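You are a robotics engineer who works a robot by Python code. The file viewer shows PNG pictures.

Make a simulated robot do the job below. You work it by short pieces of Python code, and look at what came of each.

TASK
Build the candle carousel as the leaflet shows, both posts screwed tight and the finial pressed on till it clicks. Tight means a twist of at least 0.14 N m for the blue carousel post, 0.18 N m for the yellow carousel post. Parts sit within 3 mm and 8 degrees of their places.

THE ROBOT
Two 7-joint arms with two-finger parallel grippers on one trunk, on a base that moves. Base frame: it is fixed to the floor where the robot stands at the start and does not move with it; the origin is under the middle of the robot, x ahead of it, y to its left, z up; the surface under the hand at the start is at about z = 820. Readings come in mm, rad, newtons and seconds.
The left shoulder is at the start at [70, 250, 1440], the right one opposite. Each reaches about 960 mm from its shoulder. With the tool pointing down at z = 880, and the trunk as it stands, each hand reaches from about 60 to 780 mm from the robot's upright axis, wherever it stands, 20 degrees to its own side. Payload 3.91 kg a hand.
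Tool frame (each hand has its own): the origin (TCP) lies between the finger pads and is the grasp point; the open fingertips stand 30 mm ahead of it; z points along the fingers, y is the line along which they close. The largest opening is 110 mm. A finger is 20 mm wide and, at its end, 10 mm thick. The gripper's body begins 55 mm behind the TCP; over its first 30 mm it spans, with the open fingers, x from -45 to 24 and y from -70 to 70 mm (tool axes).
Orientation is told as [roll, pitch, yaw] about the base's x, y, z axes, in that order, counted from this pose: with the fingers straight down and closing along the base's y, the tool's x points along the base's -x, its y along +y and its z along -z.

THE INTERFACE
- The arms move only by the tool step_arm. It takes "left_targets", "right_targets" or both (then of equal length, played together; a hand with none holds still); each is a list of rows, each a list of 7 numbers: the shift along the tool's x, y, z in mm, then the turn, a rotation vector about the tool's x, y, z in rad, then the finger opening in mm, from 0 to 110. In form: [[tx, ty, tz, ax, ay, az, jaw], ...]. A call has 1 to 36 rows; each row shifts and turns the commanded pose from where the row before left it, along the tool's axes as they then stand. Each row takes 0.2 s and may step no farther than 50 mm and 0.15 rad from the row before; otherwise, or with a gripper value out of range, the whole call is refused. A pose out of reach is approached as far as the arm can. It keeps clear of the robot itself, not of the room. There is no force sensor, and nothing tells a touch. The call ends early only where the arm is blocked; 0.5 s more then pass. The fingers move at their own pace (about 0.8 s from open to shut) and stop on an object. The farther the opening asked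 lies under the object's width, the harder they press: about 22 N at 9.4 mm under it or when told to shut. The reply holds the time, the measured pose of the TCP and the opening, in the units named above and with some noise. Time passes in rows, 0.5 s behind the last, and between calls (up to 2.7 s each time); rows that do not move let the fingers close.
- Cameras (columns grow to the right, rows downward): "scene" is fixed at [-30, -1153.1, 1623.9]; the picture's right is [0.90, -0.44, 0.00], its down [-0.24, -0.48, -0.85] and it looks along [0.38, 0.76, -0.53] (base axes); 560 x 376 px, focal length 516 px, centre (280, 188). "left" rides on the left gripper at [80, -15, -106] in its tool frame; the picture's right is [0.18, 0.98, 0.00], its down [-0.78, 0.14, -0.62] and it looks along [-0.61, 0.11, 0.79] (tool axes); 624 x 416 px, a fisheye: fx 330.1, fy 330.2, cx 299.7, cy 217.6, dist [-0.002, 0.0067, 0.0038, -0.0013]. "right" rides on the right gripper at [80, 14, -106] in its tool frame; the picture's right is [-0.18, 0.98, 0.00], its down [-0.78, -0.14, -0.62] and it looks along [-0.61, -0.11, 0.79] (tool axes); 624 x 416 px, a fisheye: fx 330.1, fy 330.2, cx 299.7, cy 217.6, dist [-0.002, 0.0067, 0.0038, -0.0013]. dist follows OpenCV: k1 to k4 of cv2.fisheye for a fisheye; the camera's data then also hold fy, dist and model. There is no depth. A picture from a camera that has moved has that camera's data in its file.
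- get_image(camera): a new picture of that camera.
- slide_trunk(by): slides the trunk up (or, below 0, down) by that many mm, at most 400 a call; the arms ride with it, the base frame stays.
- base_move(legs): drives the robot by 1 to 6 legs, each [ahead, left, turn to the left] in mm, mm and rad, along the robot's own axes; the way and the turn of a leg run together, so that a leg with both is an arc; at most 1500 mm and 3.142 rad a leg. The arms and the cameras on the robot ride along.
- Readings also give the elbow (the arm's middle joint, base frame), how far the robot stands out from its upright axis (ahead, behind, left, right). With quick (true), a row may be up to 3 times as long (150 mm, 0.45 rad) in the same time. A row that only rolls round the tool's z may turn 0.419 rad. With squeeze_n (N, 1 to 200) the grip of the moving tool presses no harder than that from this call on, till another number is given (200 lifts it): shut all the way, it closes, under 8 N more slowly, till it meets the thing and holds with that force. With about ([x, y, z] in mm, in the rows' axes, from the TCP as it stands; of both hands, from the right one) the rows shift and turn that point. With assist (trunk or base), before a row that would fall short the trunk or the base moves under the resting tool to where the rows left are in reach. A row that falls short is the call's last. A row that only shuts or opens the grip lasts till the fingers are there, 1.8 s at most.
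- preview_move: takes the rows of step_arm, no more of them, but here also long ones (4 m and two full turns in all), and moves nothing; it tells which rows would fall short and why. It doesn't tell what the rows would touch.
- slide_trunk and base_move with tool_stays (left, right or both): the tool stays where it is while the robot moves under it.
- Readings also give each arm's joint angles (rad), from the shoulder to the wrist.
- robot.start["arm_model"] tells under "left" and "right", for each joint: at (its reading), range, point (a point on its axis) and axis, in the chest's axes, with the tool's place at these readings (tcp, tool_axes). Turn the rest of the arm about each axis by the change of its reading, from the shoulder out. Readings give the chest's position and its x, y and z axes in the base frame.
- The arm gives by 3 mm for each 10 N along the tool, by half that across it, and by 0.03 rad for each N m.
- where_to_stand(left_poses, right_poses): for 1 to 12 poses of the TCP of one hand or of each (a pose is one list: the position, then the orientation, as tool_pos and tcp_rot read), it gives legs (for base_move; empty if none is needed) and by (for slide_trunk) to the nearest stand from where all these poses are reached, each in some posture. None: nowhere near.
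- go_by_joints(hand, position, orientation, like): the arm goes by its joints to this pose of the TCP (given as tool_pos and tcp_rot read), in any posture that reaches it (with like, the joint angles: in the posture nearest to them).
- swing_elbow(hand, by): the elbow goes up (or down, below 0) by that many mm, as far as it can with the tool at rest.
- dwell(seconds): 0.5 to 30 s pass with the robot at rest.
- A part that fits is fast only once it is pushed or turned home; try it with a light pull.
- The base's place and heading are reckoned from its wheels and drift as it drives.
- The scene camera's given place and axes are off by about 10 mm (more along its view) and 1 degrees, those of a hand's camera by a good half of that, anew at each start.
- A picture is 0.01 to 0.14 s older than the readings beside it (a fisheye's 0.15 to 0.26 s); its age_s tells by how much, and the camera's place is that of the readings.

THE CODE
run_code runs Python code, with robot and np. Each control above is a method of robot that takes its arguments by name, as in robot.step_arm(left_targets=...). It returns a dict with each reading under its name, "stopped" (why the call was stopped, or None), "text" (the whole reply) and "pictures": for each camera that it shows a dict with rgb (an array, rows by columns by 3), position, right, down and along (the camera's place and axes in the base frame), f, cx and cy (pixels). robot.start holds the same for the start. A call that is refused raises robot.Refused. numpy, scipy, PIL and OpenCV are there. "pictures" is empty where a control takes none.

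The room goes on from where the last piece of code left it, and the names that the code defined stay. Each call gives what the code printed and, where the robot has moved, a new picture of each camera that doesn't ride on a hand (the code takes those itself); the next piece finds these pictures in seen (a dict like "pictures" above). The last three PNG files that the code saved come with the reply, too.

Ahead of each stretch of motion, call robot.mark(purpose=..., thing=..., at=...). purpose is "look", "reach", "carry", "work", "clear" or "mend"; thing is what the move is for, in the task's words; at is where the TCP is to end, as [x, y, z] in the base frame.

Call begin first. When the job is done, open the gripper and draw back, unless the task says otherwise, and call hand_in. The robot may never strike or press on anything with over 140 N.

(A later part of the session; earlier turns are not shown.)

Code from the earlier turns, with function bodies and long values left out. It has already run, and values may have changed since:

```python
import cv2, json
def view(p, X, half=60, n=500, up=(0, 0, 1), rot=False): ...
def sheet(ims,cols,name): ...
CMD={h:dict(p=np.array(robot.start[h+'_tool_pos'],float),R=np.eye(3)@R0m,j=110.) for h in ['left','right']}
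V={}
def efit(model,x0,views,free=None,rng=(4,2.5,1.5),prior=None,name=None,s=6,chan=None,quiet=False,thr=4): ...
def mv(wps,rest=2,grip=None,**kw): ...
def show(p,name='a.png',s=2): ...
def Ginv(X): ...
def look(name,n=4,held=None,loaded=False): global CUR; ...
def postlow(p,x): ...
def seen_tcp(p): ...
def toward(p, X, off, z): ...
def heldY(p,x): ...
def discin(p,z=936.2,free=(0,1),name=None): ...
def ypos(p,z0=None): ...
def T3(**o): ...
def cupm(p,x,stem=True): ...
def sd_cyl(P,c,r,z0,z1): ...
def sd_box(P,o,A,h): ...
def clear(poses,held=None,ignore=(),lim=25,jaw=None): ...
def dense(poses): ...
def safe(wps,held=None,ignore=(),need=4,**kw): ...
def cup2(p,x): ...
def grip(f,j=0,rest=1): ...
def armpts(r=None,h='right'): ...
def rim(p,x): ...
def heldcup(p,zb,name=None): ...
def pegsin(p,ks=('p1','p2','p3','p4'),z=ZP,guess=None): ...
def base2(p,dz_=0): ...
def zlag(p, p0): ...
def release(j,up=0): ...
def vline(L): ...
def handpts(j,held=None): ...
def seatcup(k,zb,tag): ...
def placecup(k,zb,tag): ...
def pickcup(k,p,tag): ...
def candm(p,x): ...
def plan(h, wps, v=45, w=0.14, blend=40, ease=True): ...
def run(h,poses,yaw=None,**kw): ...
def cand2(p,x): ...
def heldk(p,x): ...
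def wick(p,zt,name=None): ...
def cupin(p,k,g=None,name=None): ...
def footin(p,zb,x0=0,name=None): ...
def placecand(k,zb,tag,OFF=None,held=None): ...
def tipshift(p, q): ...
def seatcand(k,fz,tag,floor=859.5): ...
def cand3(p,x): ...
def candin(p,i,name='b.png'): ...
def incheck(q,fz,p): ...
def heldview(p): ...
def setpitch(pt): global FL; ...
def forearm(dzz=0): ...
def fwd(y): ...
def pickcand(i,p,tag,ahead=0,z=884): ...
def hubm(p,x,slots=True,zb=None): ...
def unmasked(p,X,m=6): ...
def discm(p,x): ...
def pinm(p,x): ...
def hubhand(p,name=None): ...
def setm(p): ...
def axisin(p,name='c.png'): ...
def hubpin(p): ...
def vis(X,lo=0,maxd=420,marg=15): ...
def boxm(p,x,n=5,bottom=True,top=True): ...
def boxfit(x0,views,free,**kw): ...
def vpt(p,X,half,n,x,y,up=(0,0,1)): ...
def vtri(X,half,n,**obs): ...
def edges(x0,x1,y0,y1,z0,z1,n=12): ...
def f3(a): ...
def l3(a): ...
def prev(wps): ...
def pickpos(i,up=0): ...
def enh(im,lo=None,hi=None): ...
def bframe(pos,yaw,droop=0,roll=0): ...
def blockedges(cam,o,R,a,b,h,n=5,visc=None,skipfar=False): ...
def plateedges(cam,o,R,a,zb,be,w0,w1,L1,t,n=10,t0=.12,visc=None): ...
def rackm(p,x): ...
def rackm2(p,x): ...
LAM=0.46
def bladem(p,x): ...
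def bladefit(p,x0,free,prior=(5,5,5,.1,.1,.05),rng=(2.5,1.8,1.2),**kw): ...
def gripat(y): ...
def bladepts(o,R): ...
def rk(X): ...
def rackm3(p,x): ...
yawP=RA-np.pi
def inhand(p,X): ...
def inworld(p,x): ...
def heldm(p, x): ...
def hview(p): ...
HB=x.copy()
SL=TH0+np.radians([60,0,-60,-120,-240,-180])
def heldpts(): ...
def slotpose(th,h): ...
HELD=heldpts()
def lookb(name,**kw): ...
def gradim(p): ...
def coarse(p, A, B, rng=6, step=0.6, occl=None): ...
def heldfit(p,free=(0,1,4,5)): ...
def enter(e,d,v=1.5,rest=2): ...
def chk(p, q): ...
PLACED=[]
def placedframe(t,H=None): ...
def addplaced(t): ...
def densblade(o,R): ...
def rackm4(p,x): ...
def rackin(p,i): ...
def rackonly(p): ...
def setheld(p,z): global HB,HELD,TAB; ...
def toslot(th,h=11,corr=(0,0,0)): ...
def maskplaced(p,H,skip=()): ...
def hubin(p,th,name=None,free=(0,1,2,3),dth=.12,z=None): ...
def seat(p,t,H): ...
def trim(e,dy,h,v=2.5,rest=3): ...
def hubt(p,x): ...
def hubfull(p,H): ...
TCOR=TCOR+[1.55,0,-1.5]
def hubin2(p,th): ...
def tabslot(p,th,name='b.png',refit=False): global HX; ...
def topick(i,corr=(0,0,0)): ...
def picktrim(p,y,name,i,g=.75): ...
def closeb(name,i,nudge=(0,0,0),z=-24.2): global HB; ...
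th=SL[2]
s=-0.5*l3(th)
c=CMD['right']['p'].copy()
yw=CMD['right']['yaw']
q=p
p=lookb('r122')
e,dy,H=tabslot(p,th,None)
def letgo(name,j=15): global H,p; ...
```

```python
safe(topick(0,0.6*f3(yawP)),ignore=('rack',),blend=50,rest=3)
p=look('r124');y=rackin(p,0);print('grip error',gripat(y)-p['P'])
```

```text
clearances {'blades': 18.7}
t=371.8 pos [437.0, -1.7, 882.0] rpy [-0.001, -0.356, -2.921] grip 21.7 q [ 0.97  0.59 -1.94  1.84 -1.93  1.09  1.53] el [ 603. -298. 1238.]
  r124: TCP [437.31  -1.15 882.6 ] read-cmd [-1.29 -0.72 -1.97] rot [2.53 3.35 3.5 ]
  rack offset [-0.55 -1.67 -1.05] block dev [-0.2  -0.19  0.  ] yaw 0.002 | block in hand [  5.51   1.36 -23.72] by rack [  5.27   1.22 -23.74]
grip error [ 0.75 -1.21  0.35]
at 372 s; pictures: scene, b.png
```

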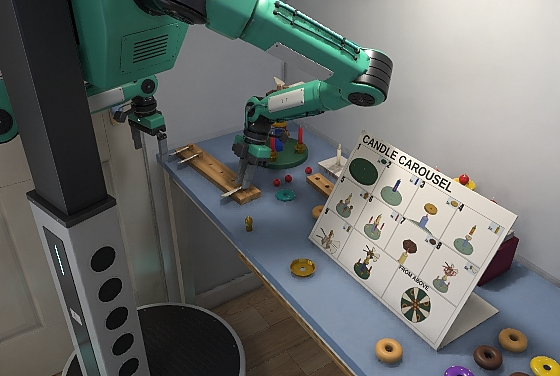

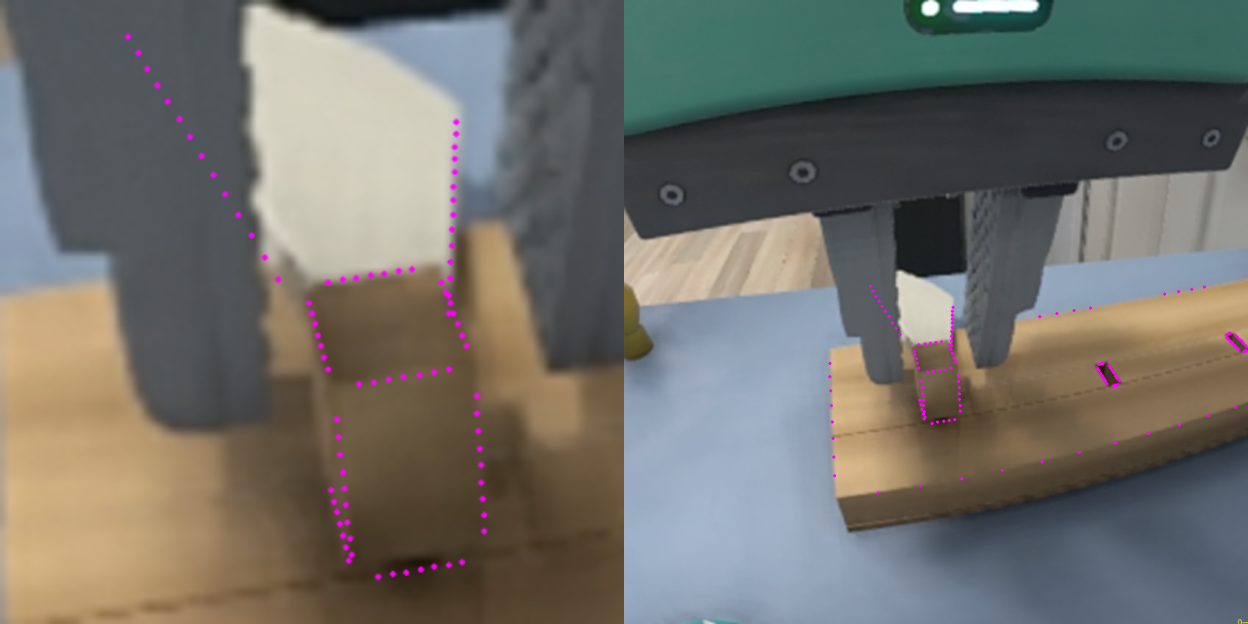

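```python
mv([(CMD['right']['p']+0.8*l3(yawP)+[0,0,.3],None,17)],v=3,ease=False,rest=1)
p=closeb('r125',0,(0,0,0),-24.0)
def toslot(th,h=11,corr=(0,0,0),bulge=4):
    robot.mark(purpose='carry',thing='blade',at=slotpose(th,-13).tolist())
    c=CMD['right']['p'].copy();y0=CMD['right']['yaw']
    mv([(c+1.0*f3(yawP)+[0,0,18],None,None)],v=9,ease=False,rest=0)
    S=Ginv(slotpose(th,h))+corr;m=c*.3+S*.7;m[2]=S[2]+42
    return [(c+bulge*f3(yawP)+[0,0,215],y0+(th-y0)*.12,None,-.4),(m,y0+(th-y0)*.72,None,-LAM-.008),(S+[0,0,24],y0+(th-y0)*.97,None),(S,th,None)]
th=SL[3]+.012;wps=toslot(th,h=11.5)
safe(wps,held=HELD,ignore=('rack',),blend=60,rest=3)
p=lookb('r126');e,dy,H=tabslot(p,th,refit=True);show(p,'a.png')
```

```text
t=372.6 pos [437.9, -2.4, 884.7] rpy [0.002, -0.358, -2.928] grip 16.5 q [ 0.97  0.6  -1.94  1.84 -1.93  1.09  1.54] el [ 603. -297. 1240.]
t=373.8 pos [437.7, -2.4, 884.7] rpy [0.002, -0.354, -2.924] grip 11.4 q [ 0.97  0.6  -1.94  1.84 -1.93  1.09  1.53] el [ 602. -296. 1239.]
  r125: TCP [437.79  -1.93 883.94] read-cmd [-0.86 -0.71 -0.51] rot [-0.15  0.69  3.06]
  by rack [  5.73   0.01 -24.25]
  held [6.289, -0.073, -24.0, 0.0, 0.015, 0.021]
  held [  6.2    0.11 -24.  ] tab [  7.4    0.26 -56.86]
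t=374.9 pos [438.4, -3.3, 904.6] rpy [0.002, -0.354, -2.924] grip 11.4 q [ 0.99  0.62 -1.93  1.9  -1.92  1.12  1.56] el [ 608. -303. 1252.]
  clearances {'pin': 13.4, 'hub': 10.4, 'blades': 7.0}
t=377.9 pos [618.9, 153.1, 1096.2] rpy [-0.001, -0.469, -2.036] grip 11.4 q [ 1.39  0.23 -1.77  1.41 -1.49  1.72  0.49] el [ 649. -125. 1365.]
  r126: TCP [ 618.76  153.21 1095.98] read-cmd [-1.24 -1.17  0.88] rot [ 1.65  0.9  -2.37]
  hub [ 625.42  168.01 1027.72] -115.9 tip fwd -2.2 right -1.2 held [6.112, -0.218, -24.0, 0.0, 0.009, 0.005] | err fwd -0.82 left -0.39 height 10.59 yaw 0.013 tilt [0.001, 0.004]
at 378 s; pictures: scene, c.png, b.png, a.png
```

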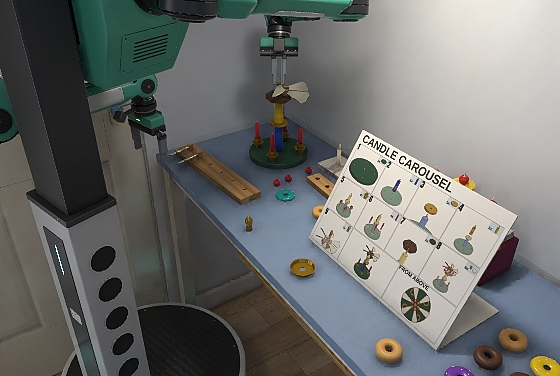

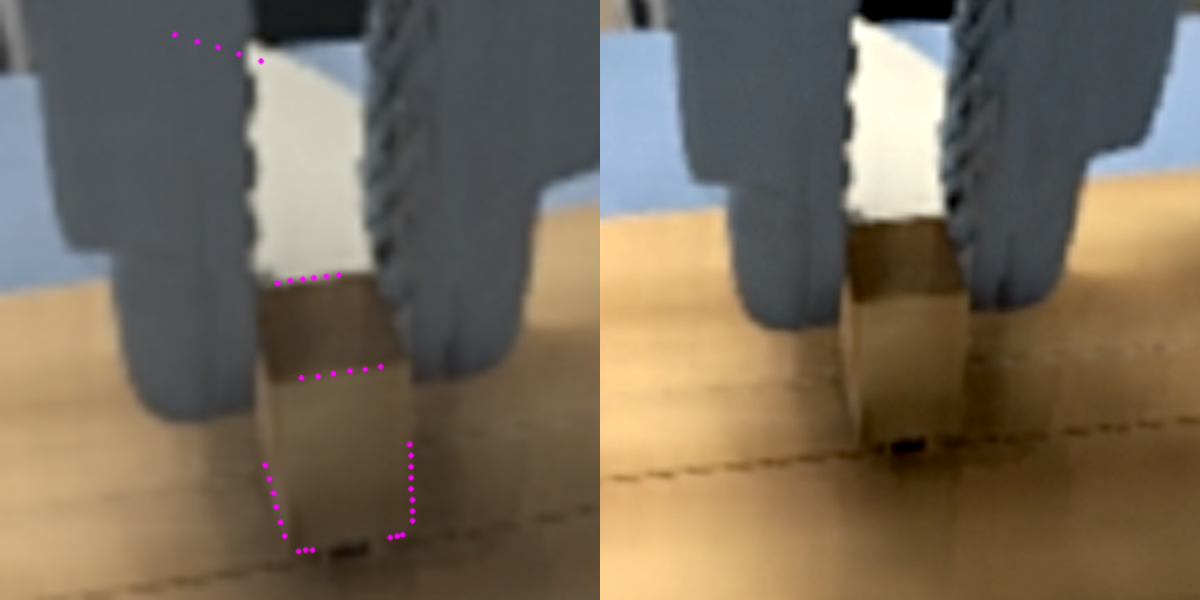

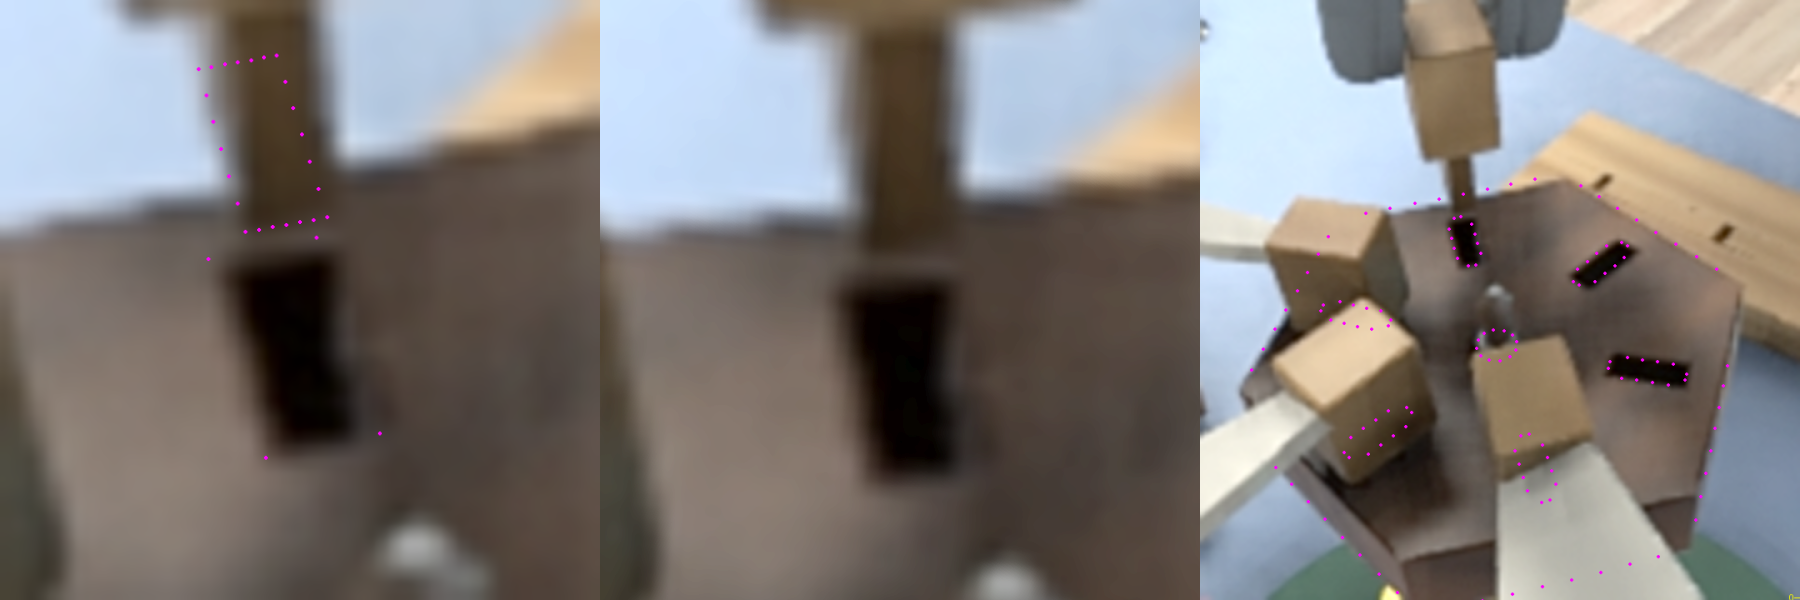

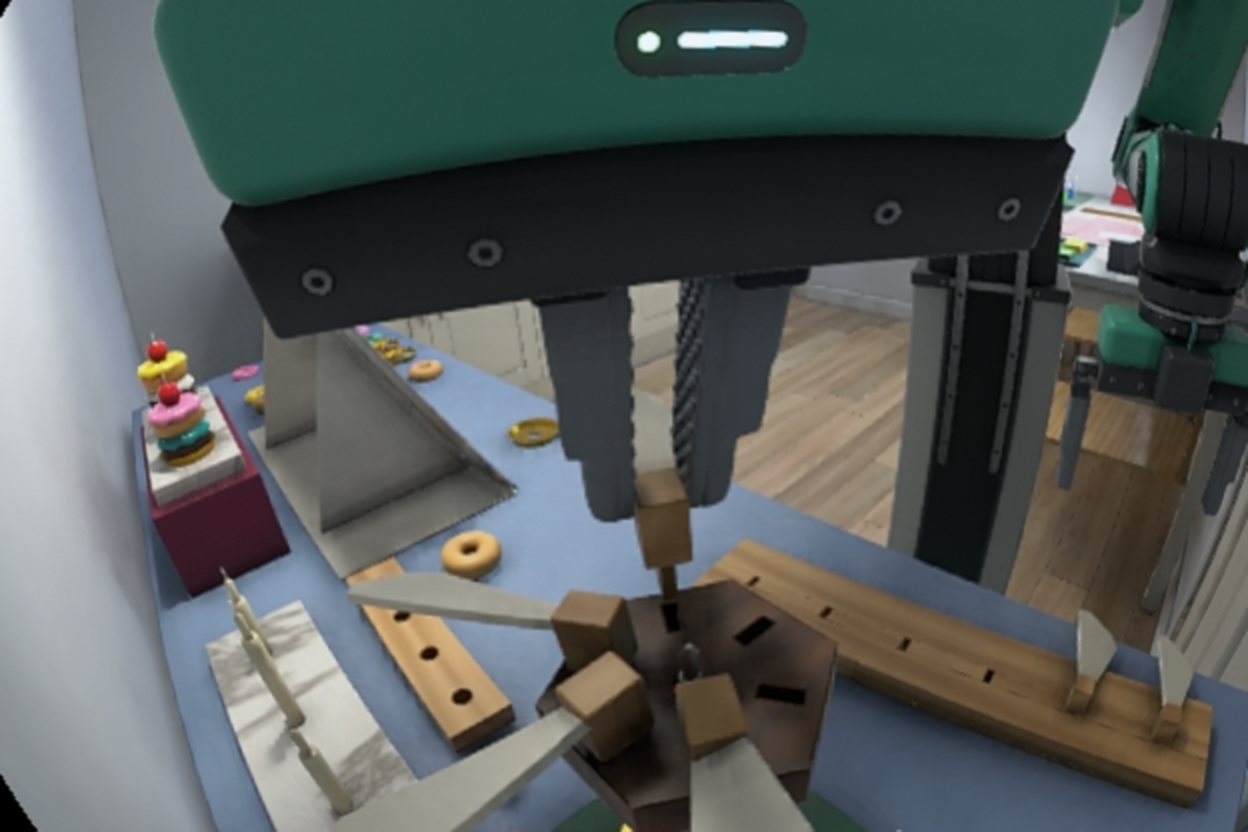

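```python
trim(e*[.6,.6,1],dy,2.0)
p=lookb('r127');e,dy,H=tabslot(p,th)
```

```text
t=379.4 pos [619.6, 154.8, 1086.6] rpy [-0.002, -0.471, -2.019] grip 11.4 q [ 1.38  0.22 -1.78  1.39 -1.5   1.72  0.47] el [ 646. -125. 1357.]
  r127: TCP [ 619.07  154.39 1086.63] read-cmd [-0.66 -0.32 -0.2 ] rot [0.11 2.59 1.31]
  hub [ 625.62  168.07 1027.98] -117.2 tip fwd -0.2 right -2.3 held [6.112, -0.218, -24.0, 0.0, 0.009, 0.005] | err fwd 0.16 left -0.60 height 1.80 yaw -0.025 tilt [0.002, 0.003]
at 379 s; pictures: scene, b.png
```

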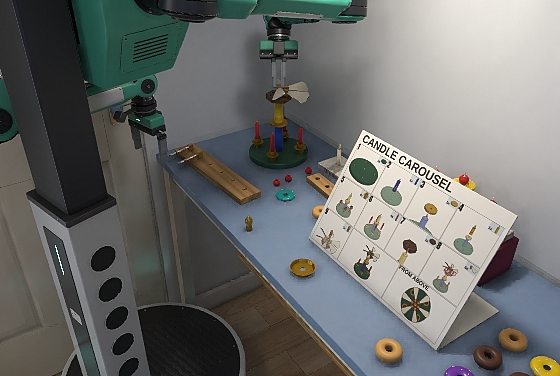

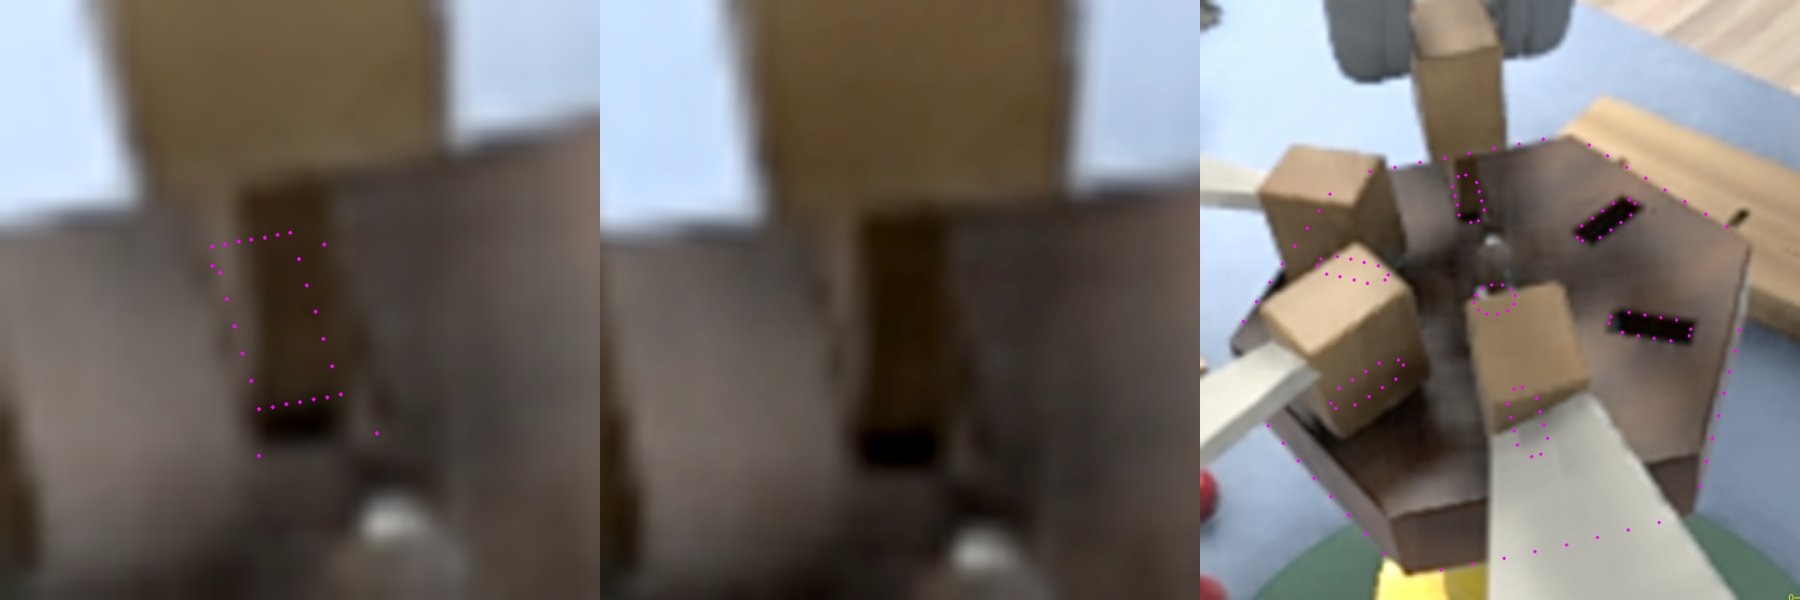

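```python
c=CMD['right']['p'].copy();s=0.2*f3(th)-0.25*l3(th)
mv([(c+s+[0,0,-.8],None,None),(c+s+[0,0,-3.6],None,None)],v=1.,ease=False,rest=2,blend=.05)
p=lookb('r128');e,dy,H=tabslot(p,th)
```

```text
t=380.7 pos [619.7, 152.9, 1083.8] rpy [-0.002, -0.471, -2.019] grip 11.4 q [ 1.38  0.22 -1.78  1.39 -1.5   1.71  0.47] el [ 648. -128. 1358.]
  r128: TCP [ 619.37  153.76 1083.57] read-cmd [ 0.2  -1.09  0.56] rot [-0.36  1.98  0.9 ]
  hub [ 625.98  167.79 1028.17] -115.8 tip fwd -1.2 right -2.0 held [6.112, -0.218, -24.0, 0.0, 0.009, 0.005] | err fwd -0.20 left -0.16 height -1.85 yaw -0.000 tilt [0.003, 0.004]
at 381 s; pictures: scene, b.png
```

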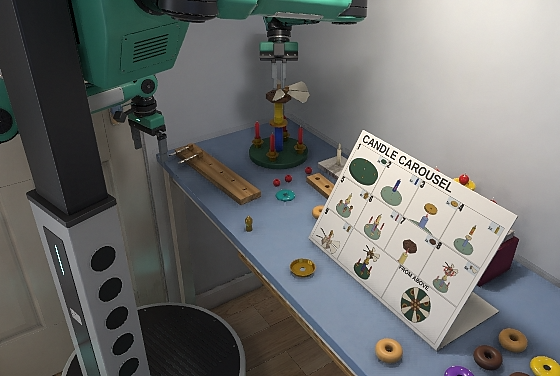

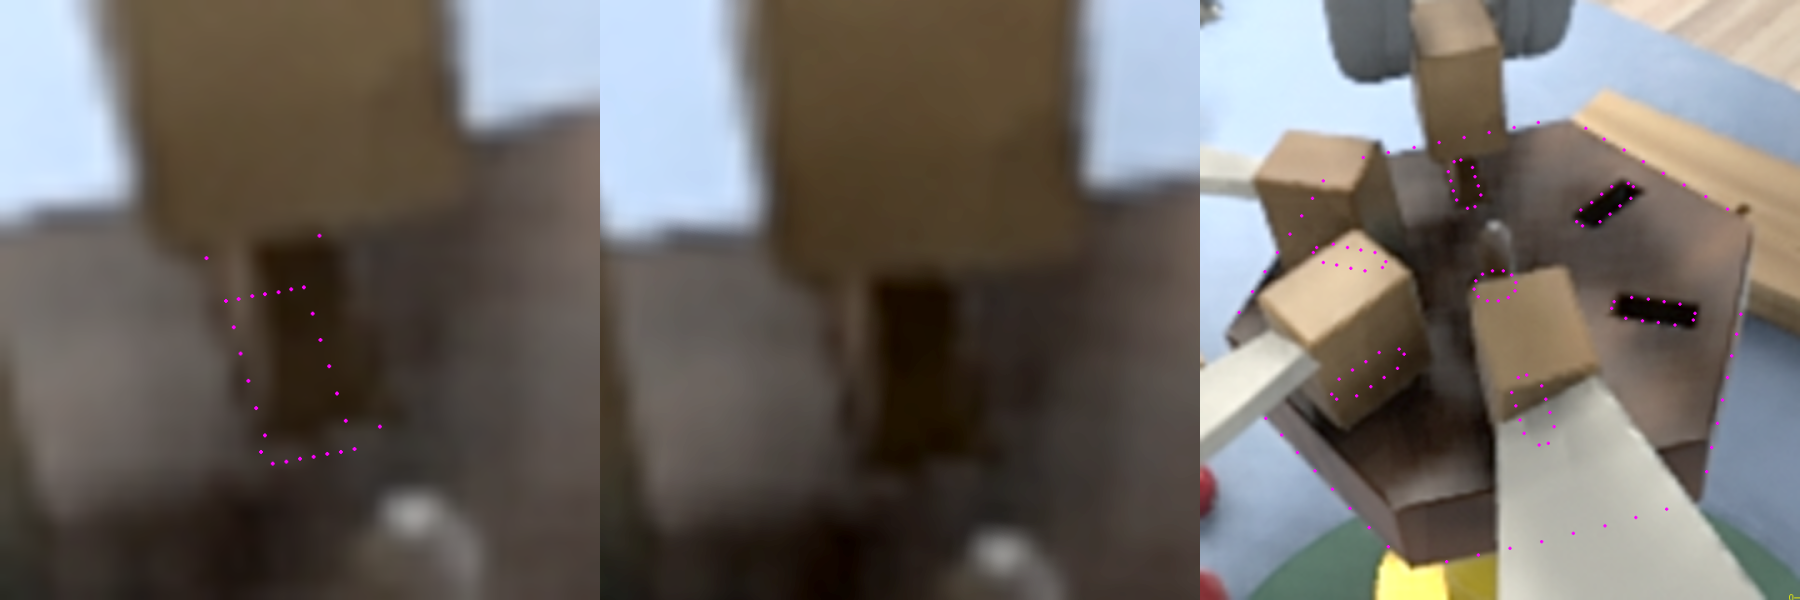

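```python
c=CMD['right']['p'].copy()
mv([(c+[0,0,-11.6],None,None)],v=2,ease=False,rest=2);q=p
p=lookb('r129');e,dy,H=tabslot(p,th,None)
sheet([enh(view(v,inworld(v,[4,0,-32]),38,800)) for v in(q,p)],2,'c.png')
```

```text
t=382.4 pos [619.2, 153.3, 1072.0] rpy [-0.002, -0.471, -2.019] grip 11.4 q [ 1.36  0.21 -1.79  1.37 -1.51  1.7   0.46] el [ 646. -123. 1354.]
  r129: TCP [ 618.97  153.76 1072.19] read-cmd [-0.35 -1.06  0.87] rot [-0.42  2.86  0.78]
  hub [ 625.7   167.5  1027.93] -114.9 tip fwd -1.2 right 0.7 held [6.112, -0.218, -24.0, 0.0, 0.009, 0.005] | err fwd -0.02 left 0.43 height -13.00 yaw 0.014 tilt [0.003, 0.003]
at 383 s; pictures: scene, c.png
```

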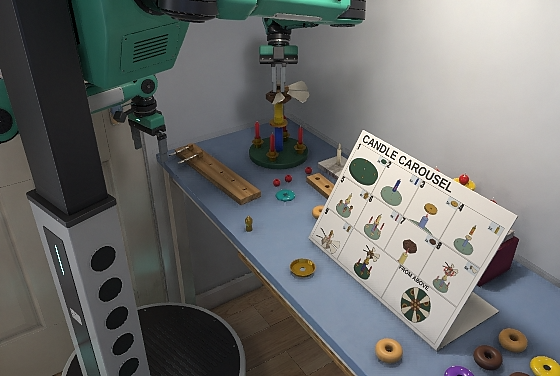

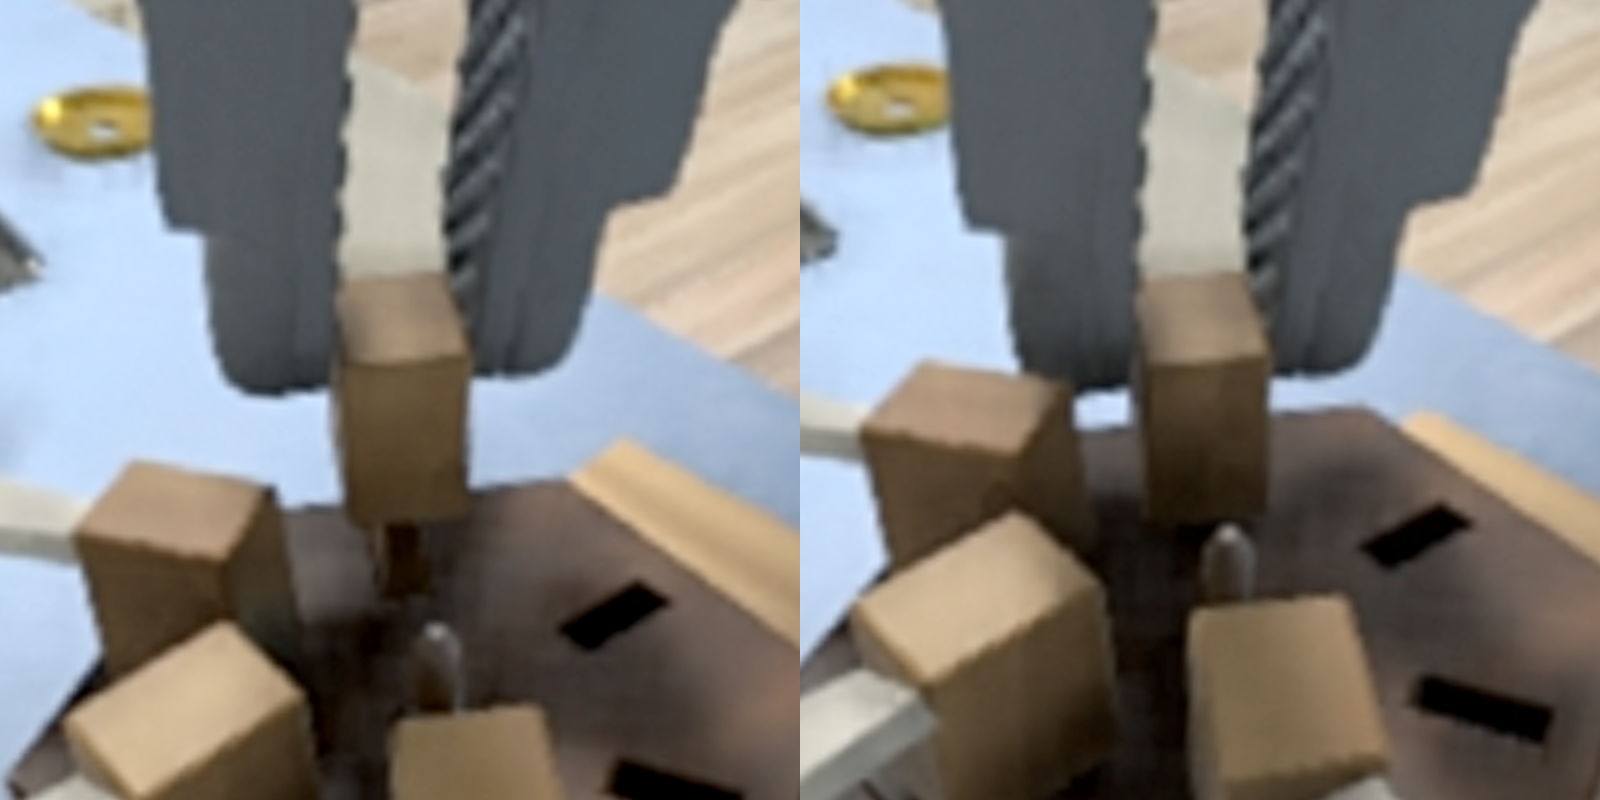

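```python
letgo('r130')
wps=topick(4,0.3*f3(yawP));print(clear(dense(plan('right',wps,blend=50)[0]),None,('rack',),lim=60))
```

```text
t=383.4 pos [619.7, 153.0, 1072.3] rpy [-0.003, -0.472, -2.02] grip 14.4 q [ 1.36  0.22 -1.78  1.37 -1.51  1.7   0.46] el [ 646. -123. 1354.]
t=384.5 pos [618.7, 155.5, 1093.9] rpy [-0.004, -0.473, -2.02] grip 14.4 q [ 1.39  0.23 -1.77  1.4  -1.49  1.72  0.48] el [ 651. -127. 1361.]
  r130: TCP [ 618.79  155.25 1093.61] read-cmd [-0.63  0.98  1.46] rot [-0.1   3.64 -0.  ]
[ 625.32  168.64 1028.09] [-115.     -0.91    0.02]
  blade at 63: foot r 25.8 side -0.5 up 3.8 yaw -0.4 droop 4.2 roll 0.3
  blade at 3: foot r 24.6 side 1.1 up 2.8 yaw 0.9 droop 1.9 roll 0.7
  blade at -57: foot r 23.2 side 0.3 up 1.7 yaw -1.1 droop 5.0 roll 0.3
  blade at -117: foot r 20.9 side -0.2 up 3.0 yaw -0.7 droop 5.9 roll 0.7
{'post': 53.5, 'pin': 29.3, 'candp2': 39.3, 'hub': 38.0, 'blades': 18.9}
at 385 s; pictures: scene, a.png, c.png
```

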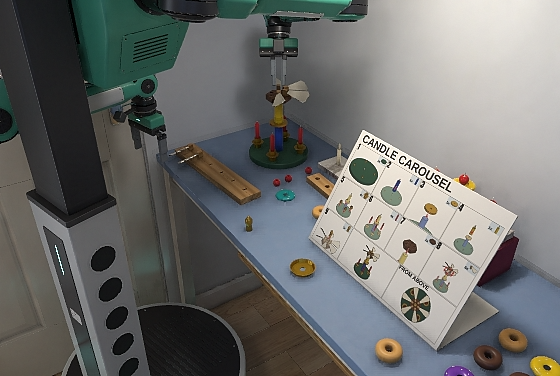

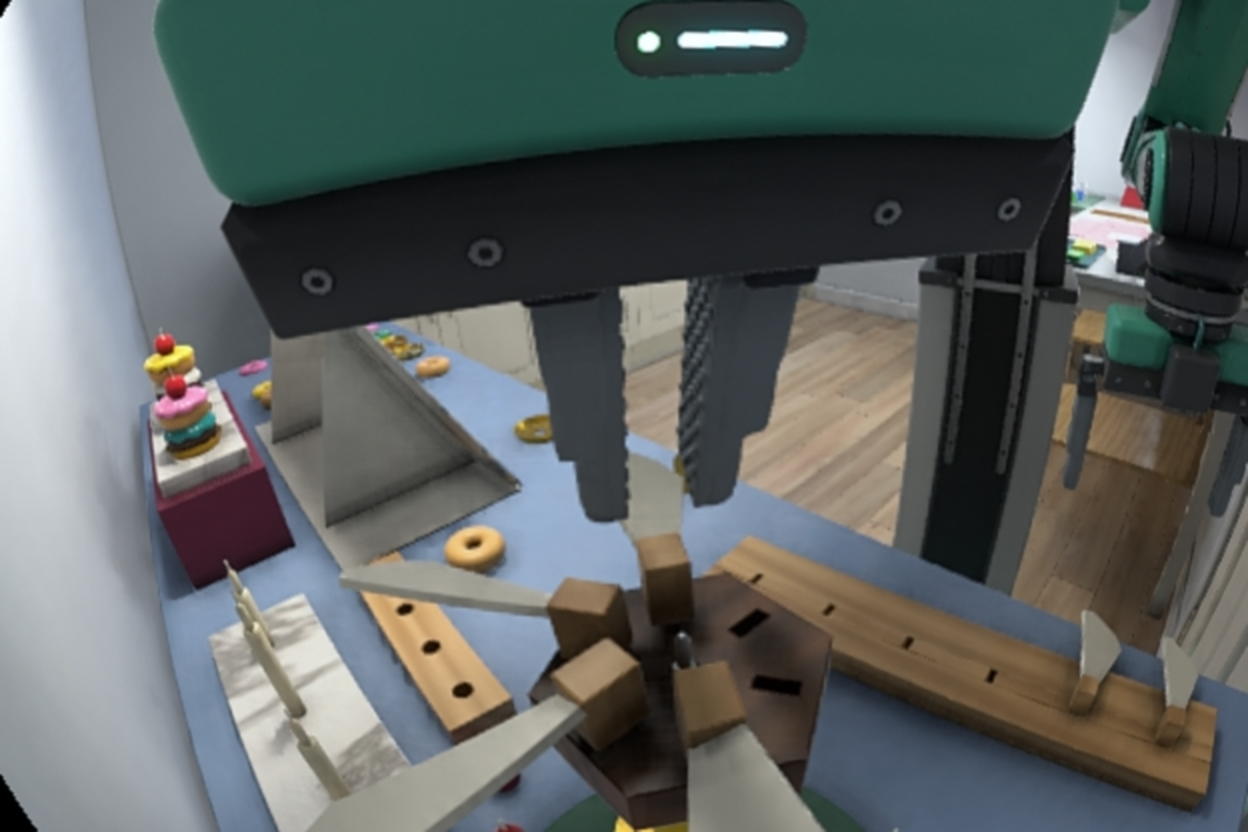

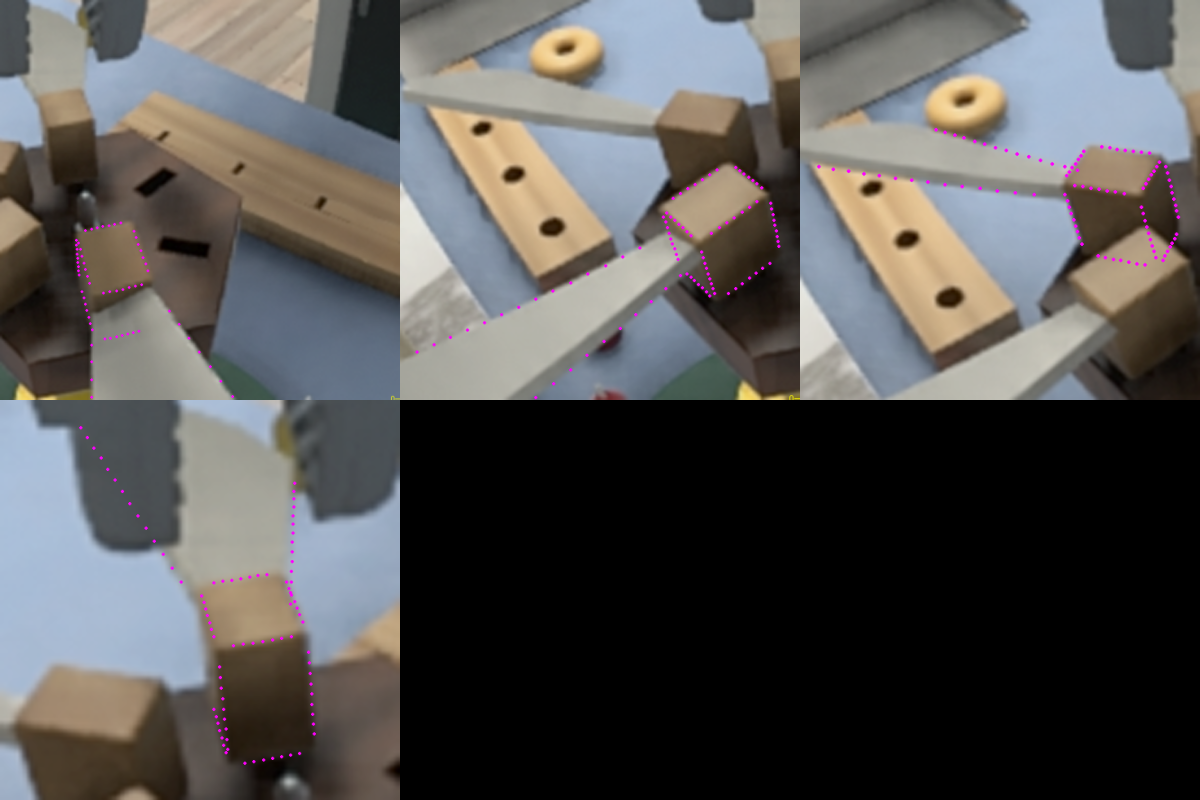

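```python
safe(wps,ignore=('rack',),blend=50,rest=3)
p=look('r131');y=rackin(p,4);print('grip error',gripat(y)-p['P'])
```

```text
clearances {'blades': 18.9}
t=387.6 pos [386.4, 233.3, 882.6] rpy [0.006, -0.356, -2.925] grip 21.4 q [ 0.99  0.01 -1.9   1.35 -1.73  1.14  1.59] el [ 565.  -68. 1217.]
  r131: TCP [386.46 233.53 882.68] read-cmd [-0.59  0.4  -1.85] rot [-4.31  3.32  2.58]
  rack offset [-0.63 -1.89  1.05] block dev [0.08 0.19 0.  ] yaw 0.0 | block in hand [  6.     1.8  -21.66] by rack [  6.11   1.97 -21.65]
grip error [ 0.16 -1.92  2.37]
at 388 s; pictures: scene, b.png
```

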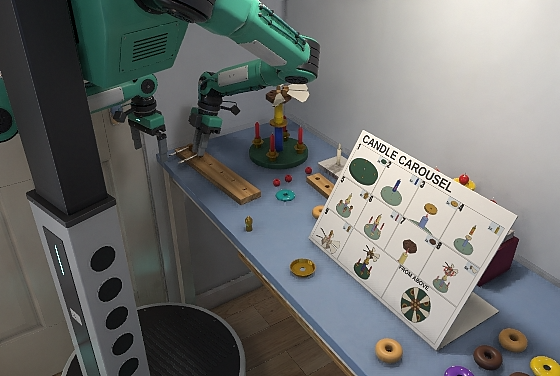

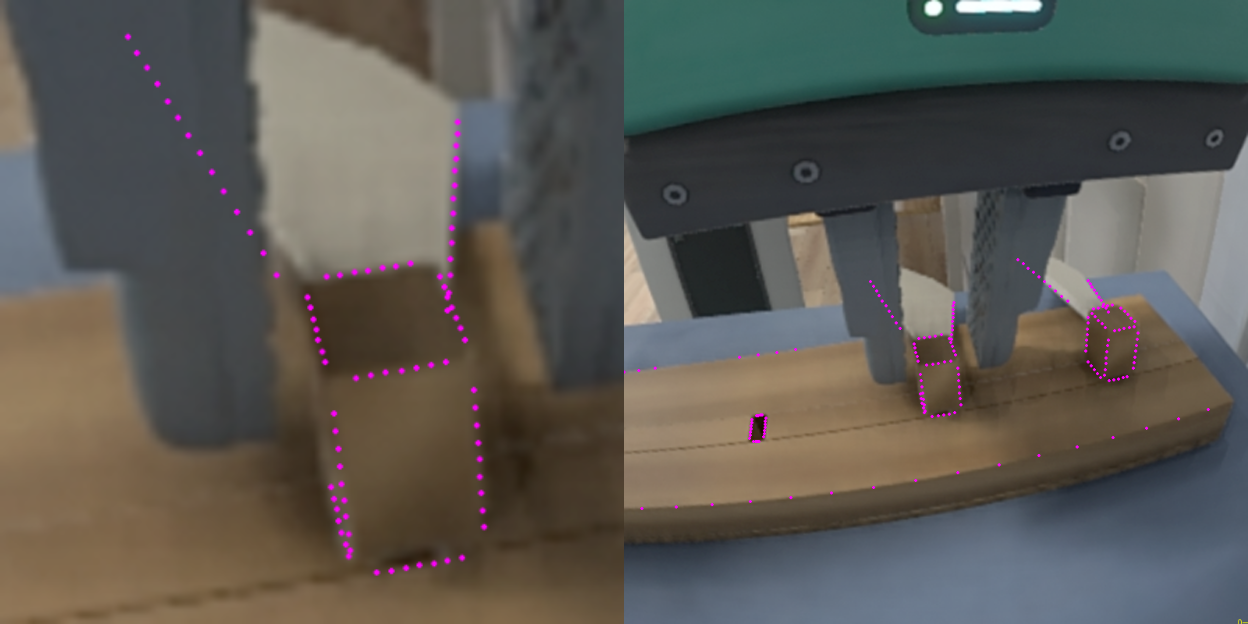

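```python
p,y=picktrim(p,y,'r132',4,g=.62)
```

```text
t=388.5 pos [387.3, 232.0, 884.1] rpy [0.0, -0.352, -2.924] grip 17.4 q [ 0.99  0.02 -1.91  1.37 -1.74  1.14  1.6 ] el [ 566.  -72. 1217.]
  r132: TCP [386.5  232.26 884.73] read-cmd [-0.42  0.34 -1.04] rot [ 2.81 -0.93  0.45]
  rack offset [-0.22 -1.95  0.75] block dev [0.25 0.05 0.  ] yaw -0.021 | block in hand [  5.59   0.98 -24.03] by rack [  5.85   0.98 -24.  ]
grip error [ 0.72 -0.92  0.02]
at 389 s; pictures: scene, b.png
```

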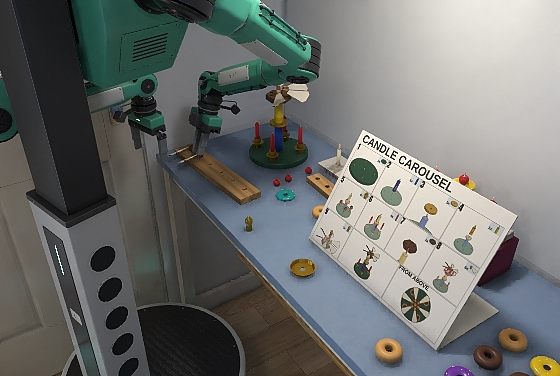

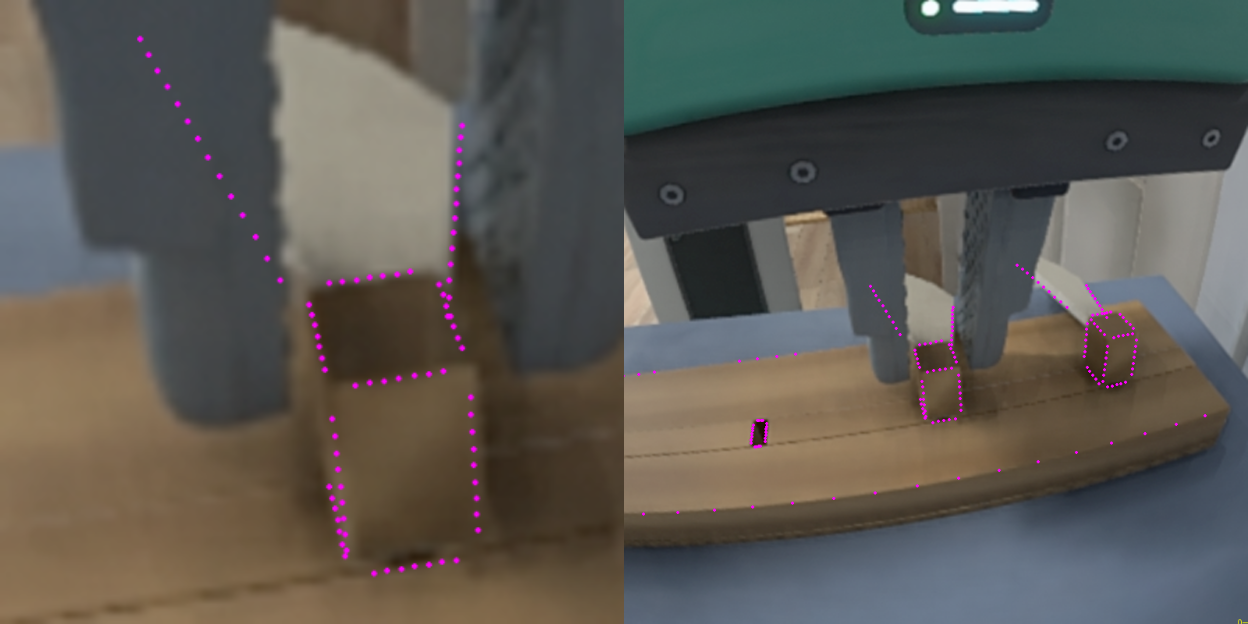

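```python
p=closeb('r133',4,0.6*l3(yawP),-24.0)
th=SL[4]+.03
def planslot(th,h=11.5,corr=(0,0,0),bulge=4,zup=215):
    c=CMD['right']['p'].copy();y0=CMD['right']['yaw']
    S=Ginv(slotpose(th,h))+corr;m=c*.3+S*.7;m[2]=S[2]+42
    return [(c+bulge*f3(yawP)+[0,0,zup],y0+(th-y0)*.12,None,-.4),(m,y0+(th-y0)*.72,None,-LAM-.008),(S+[0,0,24],y0+(th-y0)*.97,None),(S,th,None)]
for b in(4,-15,-30,-45): print(b,clear(dense(plan('right',planslot(th,bulge=b),blend=60)[0]),HELD,('rack',),lim=50,jaw=11.4))
```

```text
t=389.7 pos [386.4, 232.5, 884.7] rpy [0.003, -0.356, -2.923] grip 11.6 q [ 0.99  0.02 -1.9   1.37 -1.74  1.14  1.6 ] el [ 566.  -72. 1217.]
  r133: TCP [386.41 232.34 885.13] read-cmd [-0.72  1.28 -0.48] rot [0.16 2.54 2.2 ]
  by rack [  5.85   0.67 -24.53]
  held [4.315, -0.169, -24.0, 0.0, 0.007, 0.051]
Traceback (most recent call last):
  File "code174", line 1, in <module>
    p=closeb('r133',4,0.6*l3(yawP),-24.0)
  File "code159", line 9, in closeb
    assert 10.8<LAST['right_grip_width']<12.3 and abs(x[4])<.05 and abs(x[5])<.04
           ^^^^^^^^^^^^^^^^^^^^^^^^^^^^^^^^^^^^^^^^^^^^^^^^^^^^^^^^^^^^^^^^^^^^^^
AssertionError
at 390 s; pictures: scene, c.png
```

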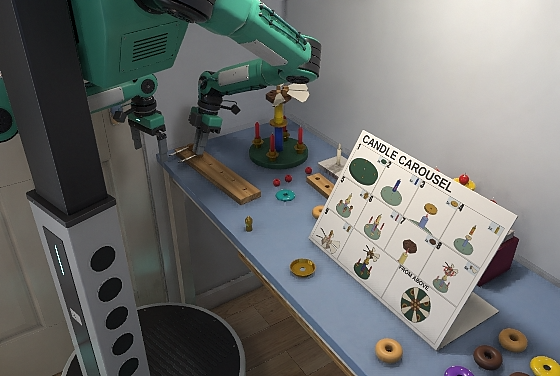

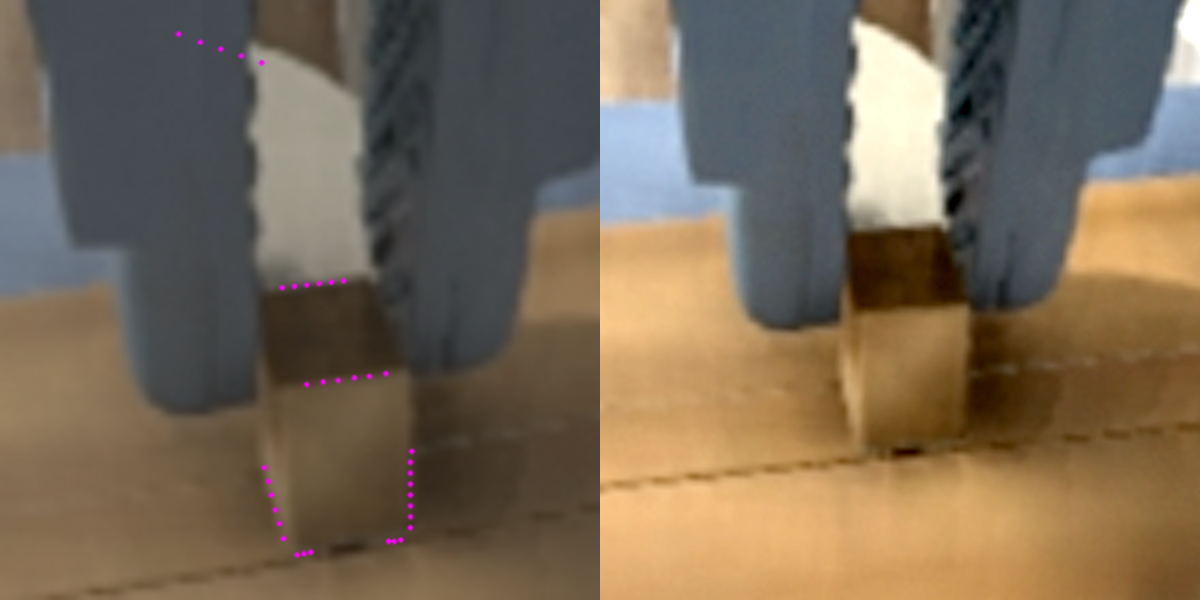

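```python
th=SL[4]+.03
robot.mark(purpose='carry',thing='blade',at=slotpose(th,-13).tolist())
c=CMD['right']['p'].copy()
mv([(c+1.0*f3(yawP)+[0,0,18],None,None),(c+[0,0,50],None,None)],v=10,ease=False,rest=2,blend=5)
p=look('r134');HB[:6]=[5.2,0,-24.5,0,0,0];heldfit.pd=.01;x=heldfit(p);heldfit.pd=.002;print(np.round(x[:6],3).tolist())
sheet([cv2.resize(efit.ims[0],(600,600)),enh(view(p,inworld(p,[7,0,-30]),32,600)),enh(view(V['r126'],inworld(V['r126'],[7,0,-30]),32,600))],3,'c.png')
HB[:6]=x[:6];TAB=HB[:3]+[0,0,-HB[8]-HB[11]]+TCOR;HELD=heldpts()
def planslot(th,h=11.5,corr=(0,0,0),bulge=4,zup=1117):
    c=CMD['right']['p'].copy();y0=CMD['right']['yaw']
    S=Ginv(slotpose(th,h))+corr;m=c*.3+S*.7;m[2]=S[2]+42;a=c+bulge*f3(yawP);a[2]=zup
    return [(a,y0+(th-y0)*.12,None,-.4),(m,y0+(th-y0)*.72,None,-LAM-HB[4]),(S+[0,0,24],y0+(th-y0)*.97,None),(S,th,None)]
for b in(4,-15,-30,-45): print(b,clear(dense(plan('right',planslot(th,bulge=b),blend=60)[0]),HELD,('rack',),lim=50,jaw=11.4))
```

```text
t=391.4 pos [387.7, 231.5, 934.7] rpy [0.003, -0.356, -2.923] grip 11.6 q [ 1.06  0.05 -1.87  1.5  -1.72  1.19  1.67] el [ 584.  -78. 1241.]
  r134: TCP [387.14 231.12 935.02] read-cmd [ 0.23 -0.59 -0.64] rot [-0.64  1.96  2.67]
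[5.214, -0.159, -24.5, 0.0, -0.022, -0.004]
4 {'post': 25.4, 'pin': 10.9, 'lefthand': 24.1, 'hub': 10.1, 'blades': 7.5}
-15 {'post': 25.4, 'pin': 10.9, 'lefthand': 27.6, 'hub': 10.1, 'blades': 7.5}
-30 {'post': 25.4, 'pin': 10.9, 'lefthand': 28.2, 'hub': 10.1, 'blades': 7.5}
-45 {'post': 25.4, 'pin': 10.9, 'lefthand': 28.8, 'hub': 10.1, 'blades': 7.5}
at 391 s; pictures: scene, c.png
```

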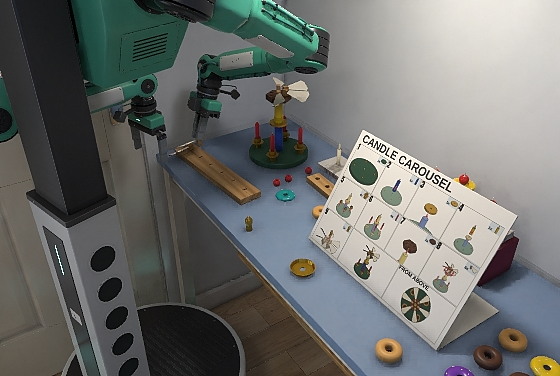

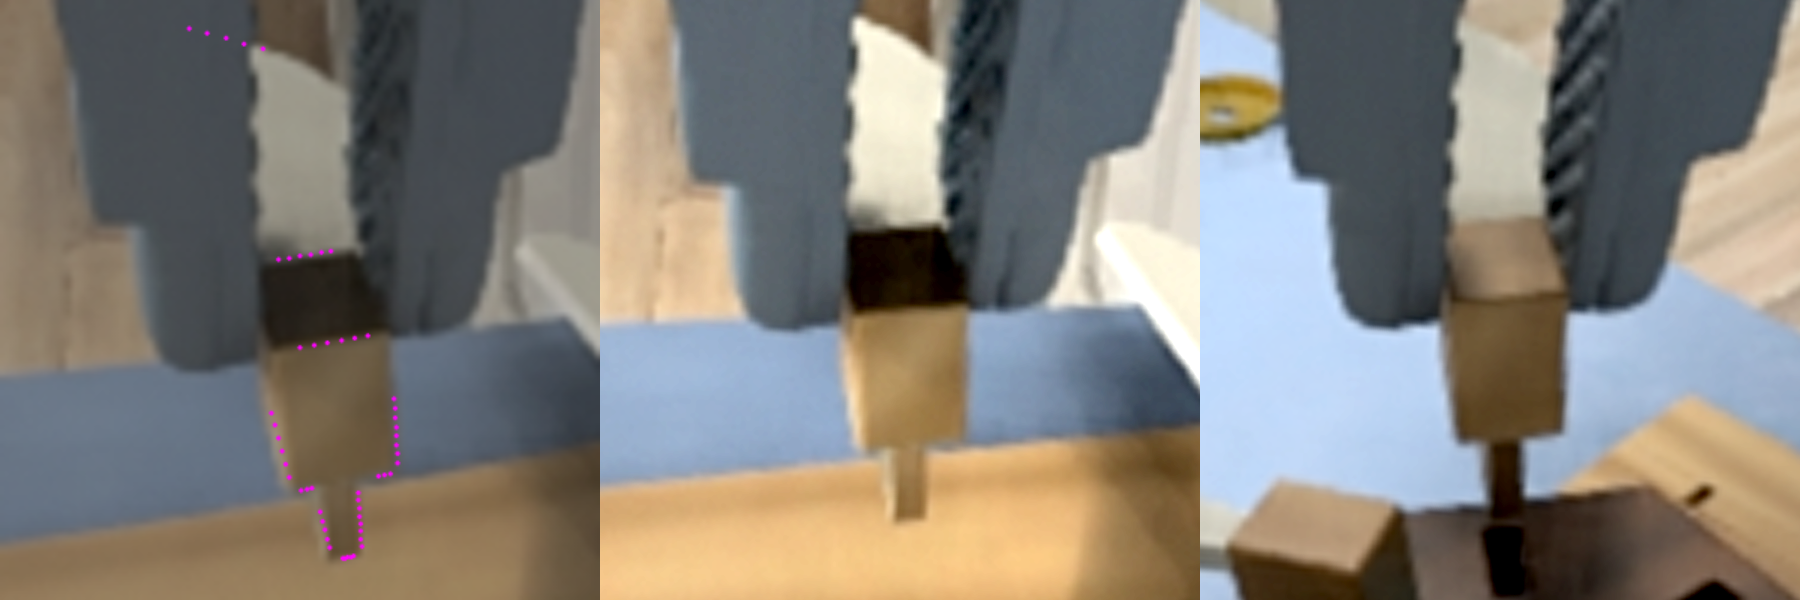

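```python
HB[4]=-0.014;TAB=TAB+[.45,0,0]
safe(planslot(th,bulge=-15),held=HELD,ignore=('rack',),blend=60,rest=3)
p=lookb('r135');e,dy,H=tabslot(p,th,refit=True);show(p,'a.png')
```

```text
clearances {'pin': 10.9, 'hub': 10.2, 'blades': 7.5}
t=394.8 pos [618.1, 178.8, 1092.8] rpy [0.002, -0.448, 2.167] grip 11.6 q [ 1.23  0.54 -1.57  1.69 -1.61  1.08  2.46] el [ 645. -256. 1319.]
  r135: TCP [ 617.99  179.72 1094.43] read-cmd [ 0.75 -2.22 -2.01] rot [ 1.72  2.23 -4.76]
  hub [ 624.03  170.14 1027.3 ] -236.7 tip fwd -0.4 right -1.5 held [5.368, -0.208, -24.5, 0.0, -0.014, 0.002] | err fwd 5.39 left -0.03 height 9.51 yaw -0.016 tilt [0.001, 0.004]
at 395 s; pictures: scene, b.png, a.png
```

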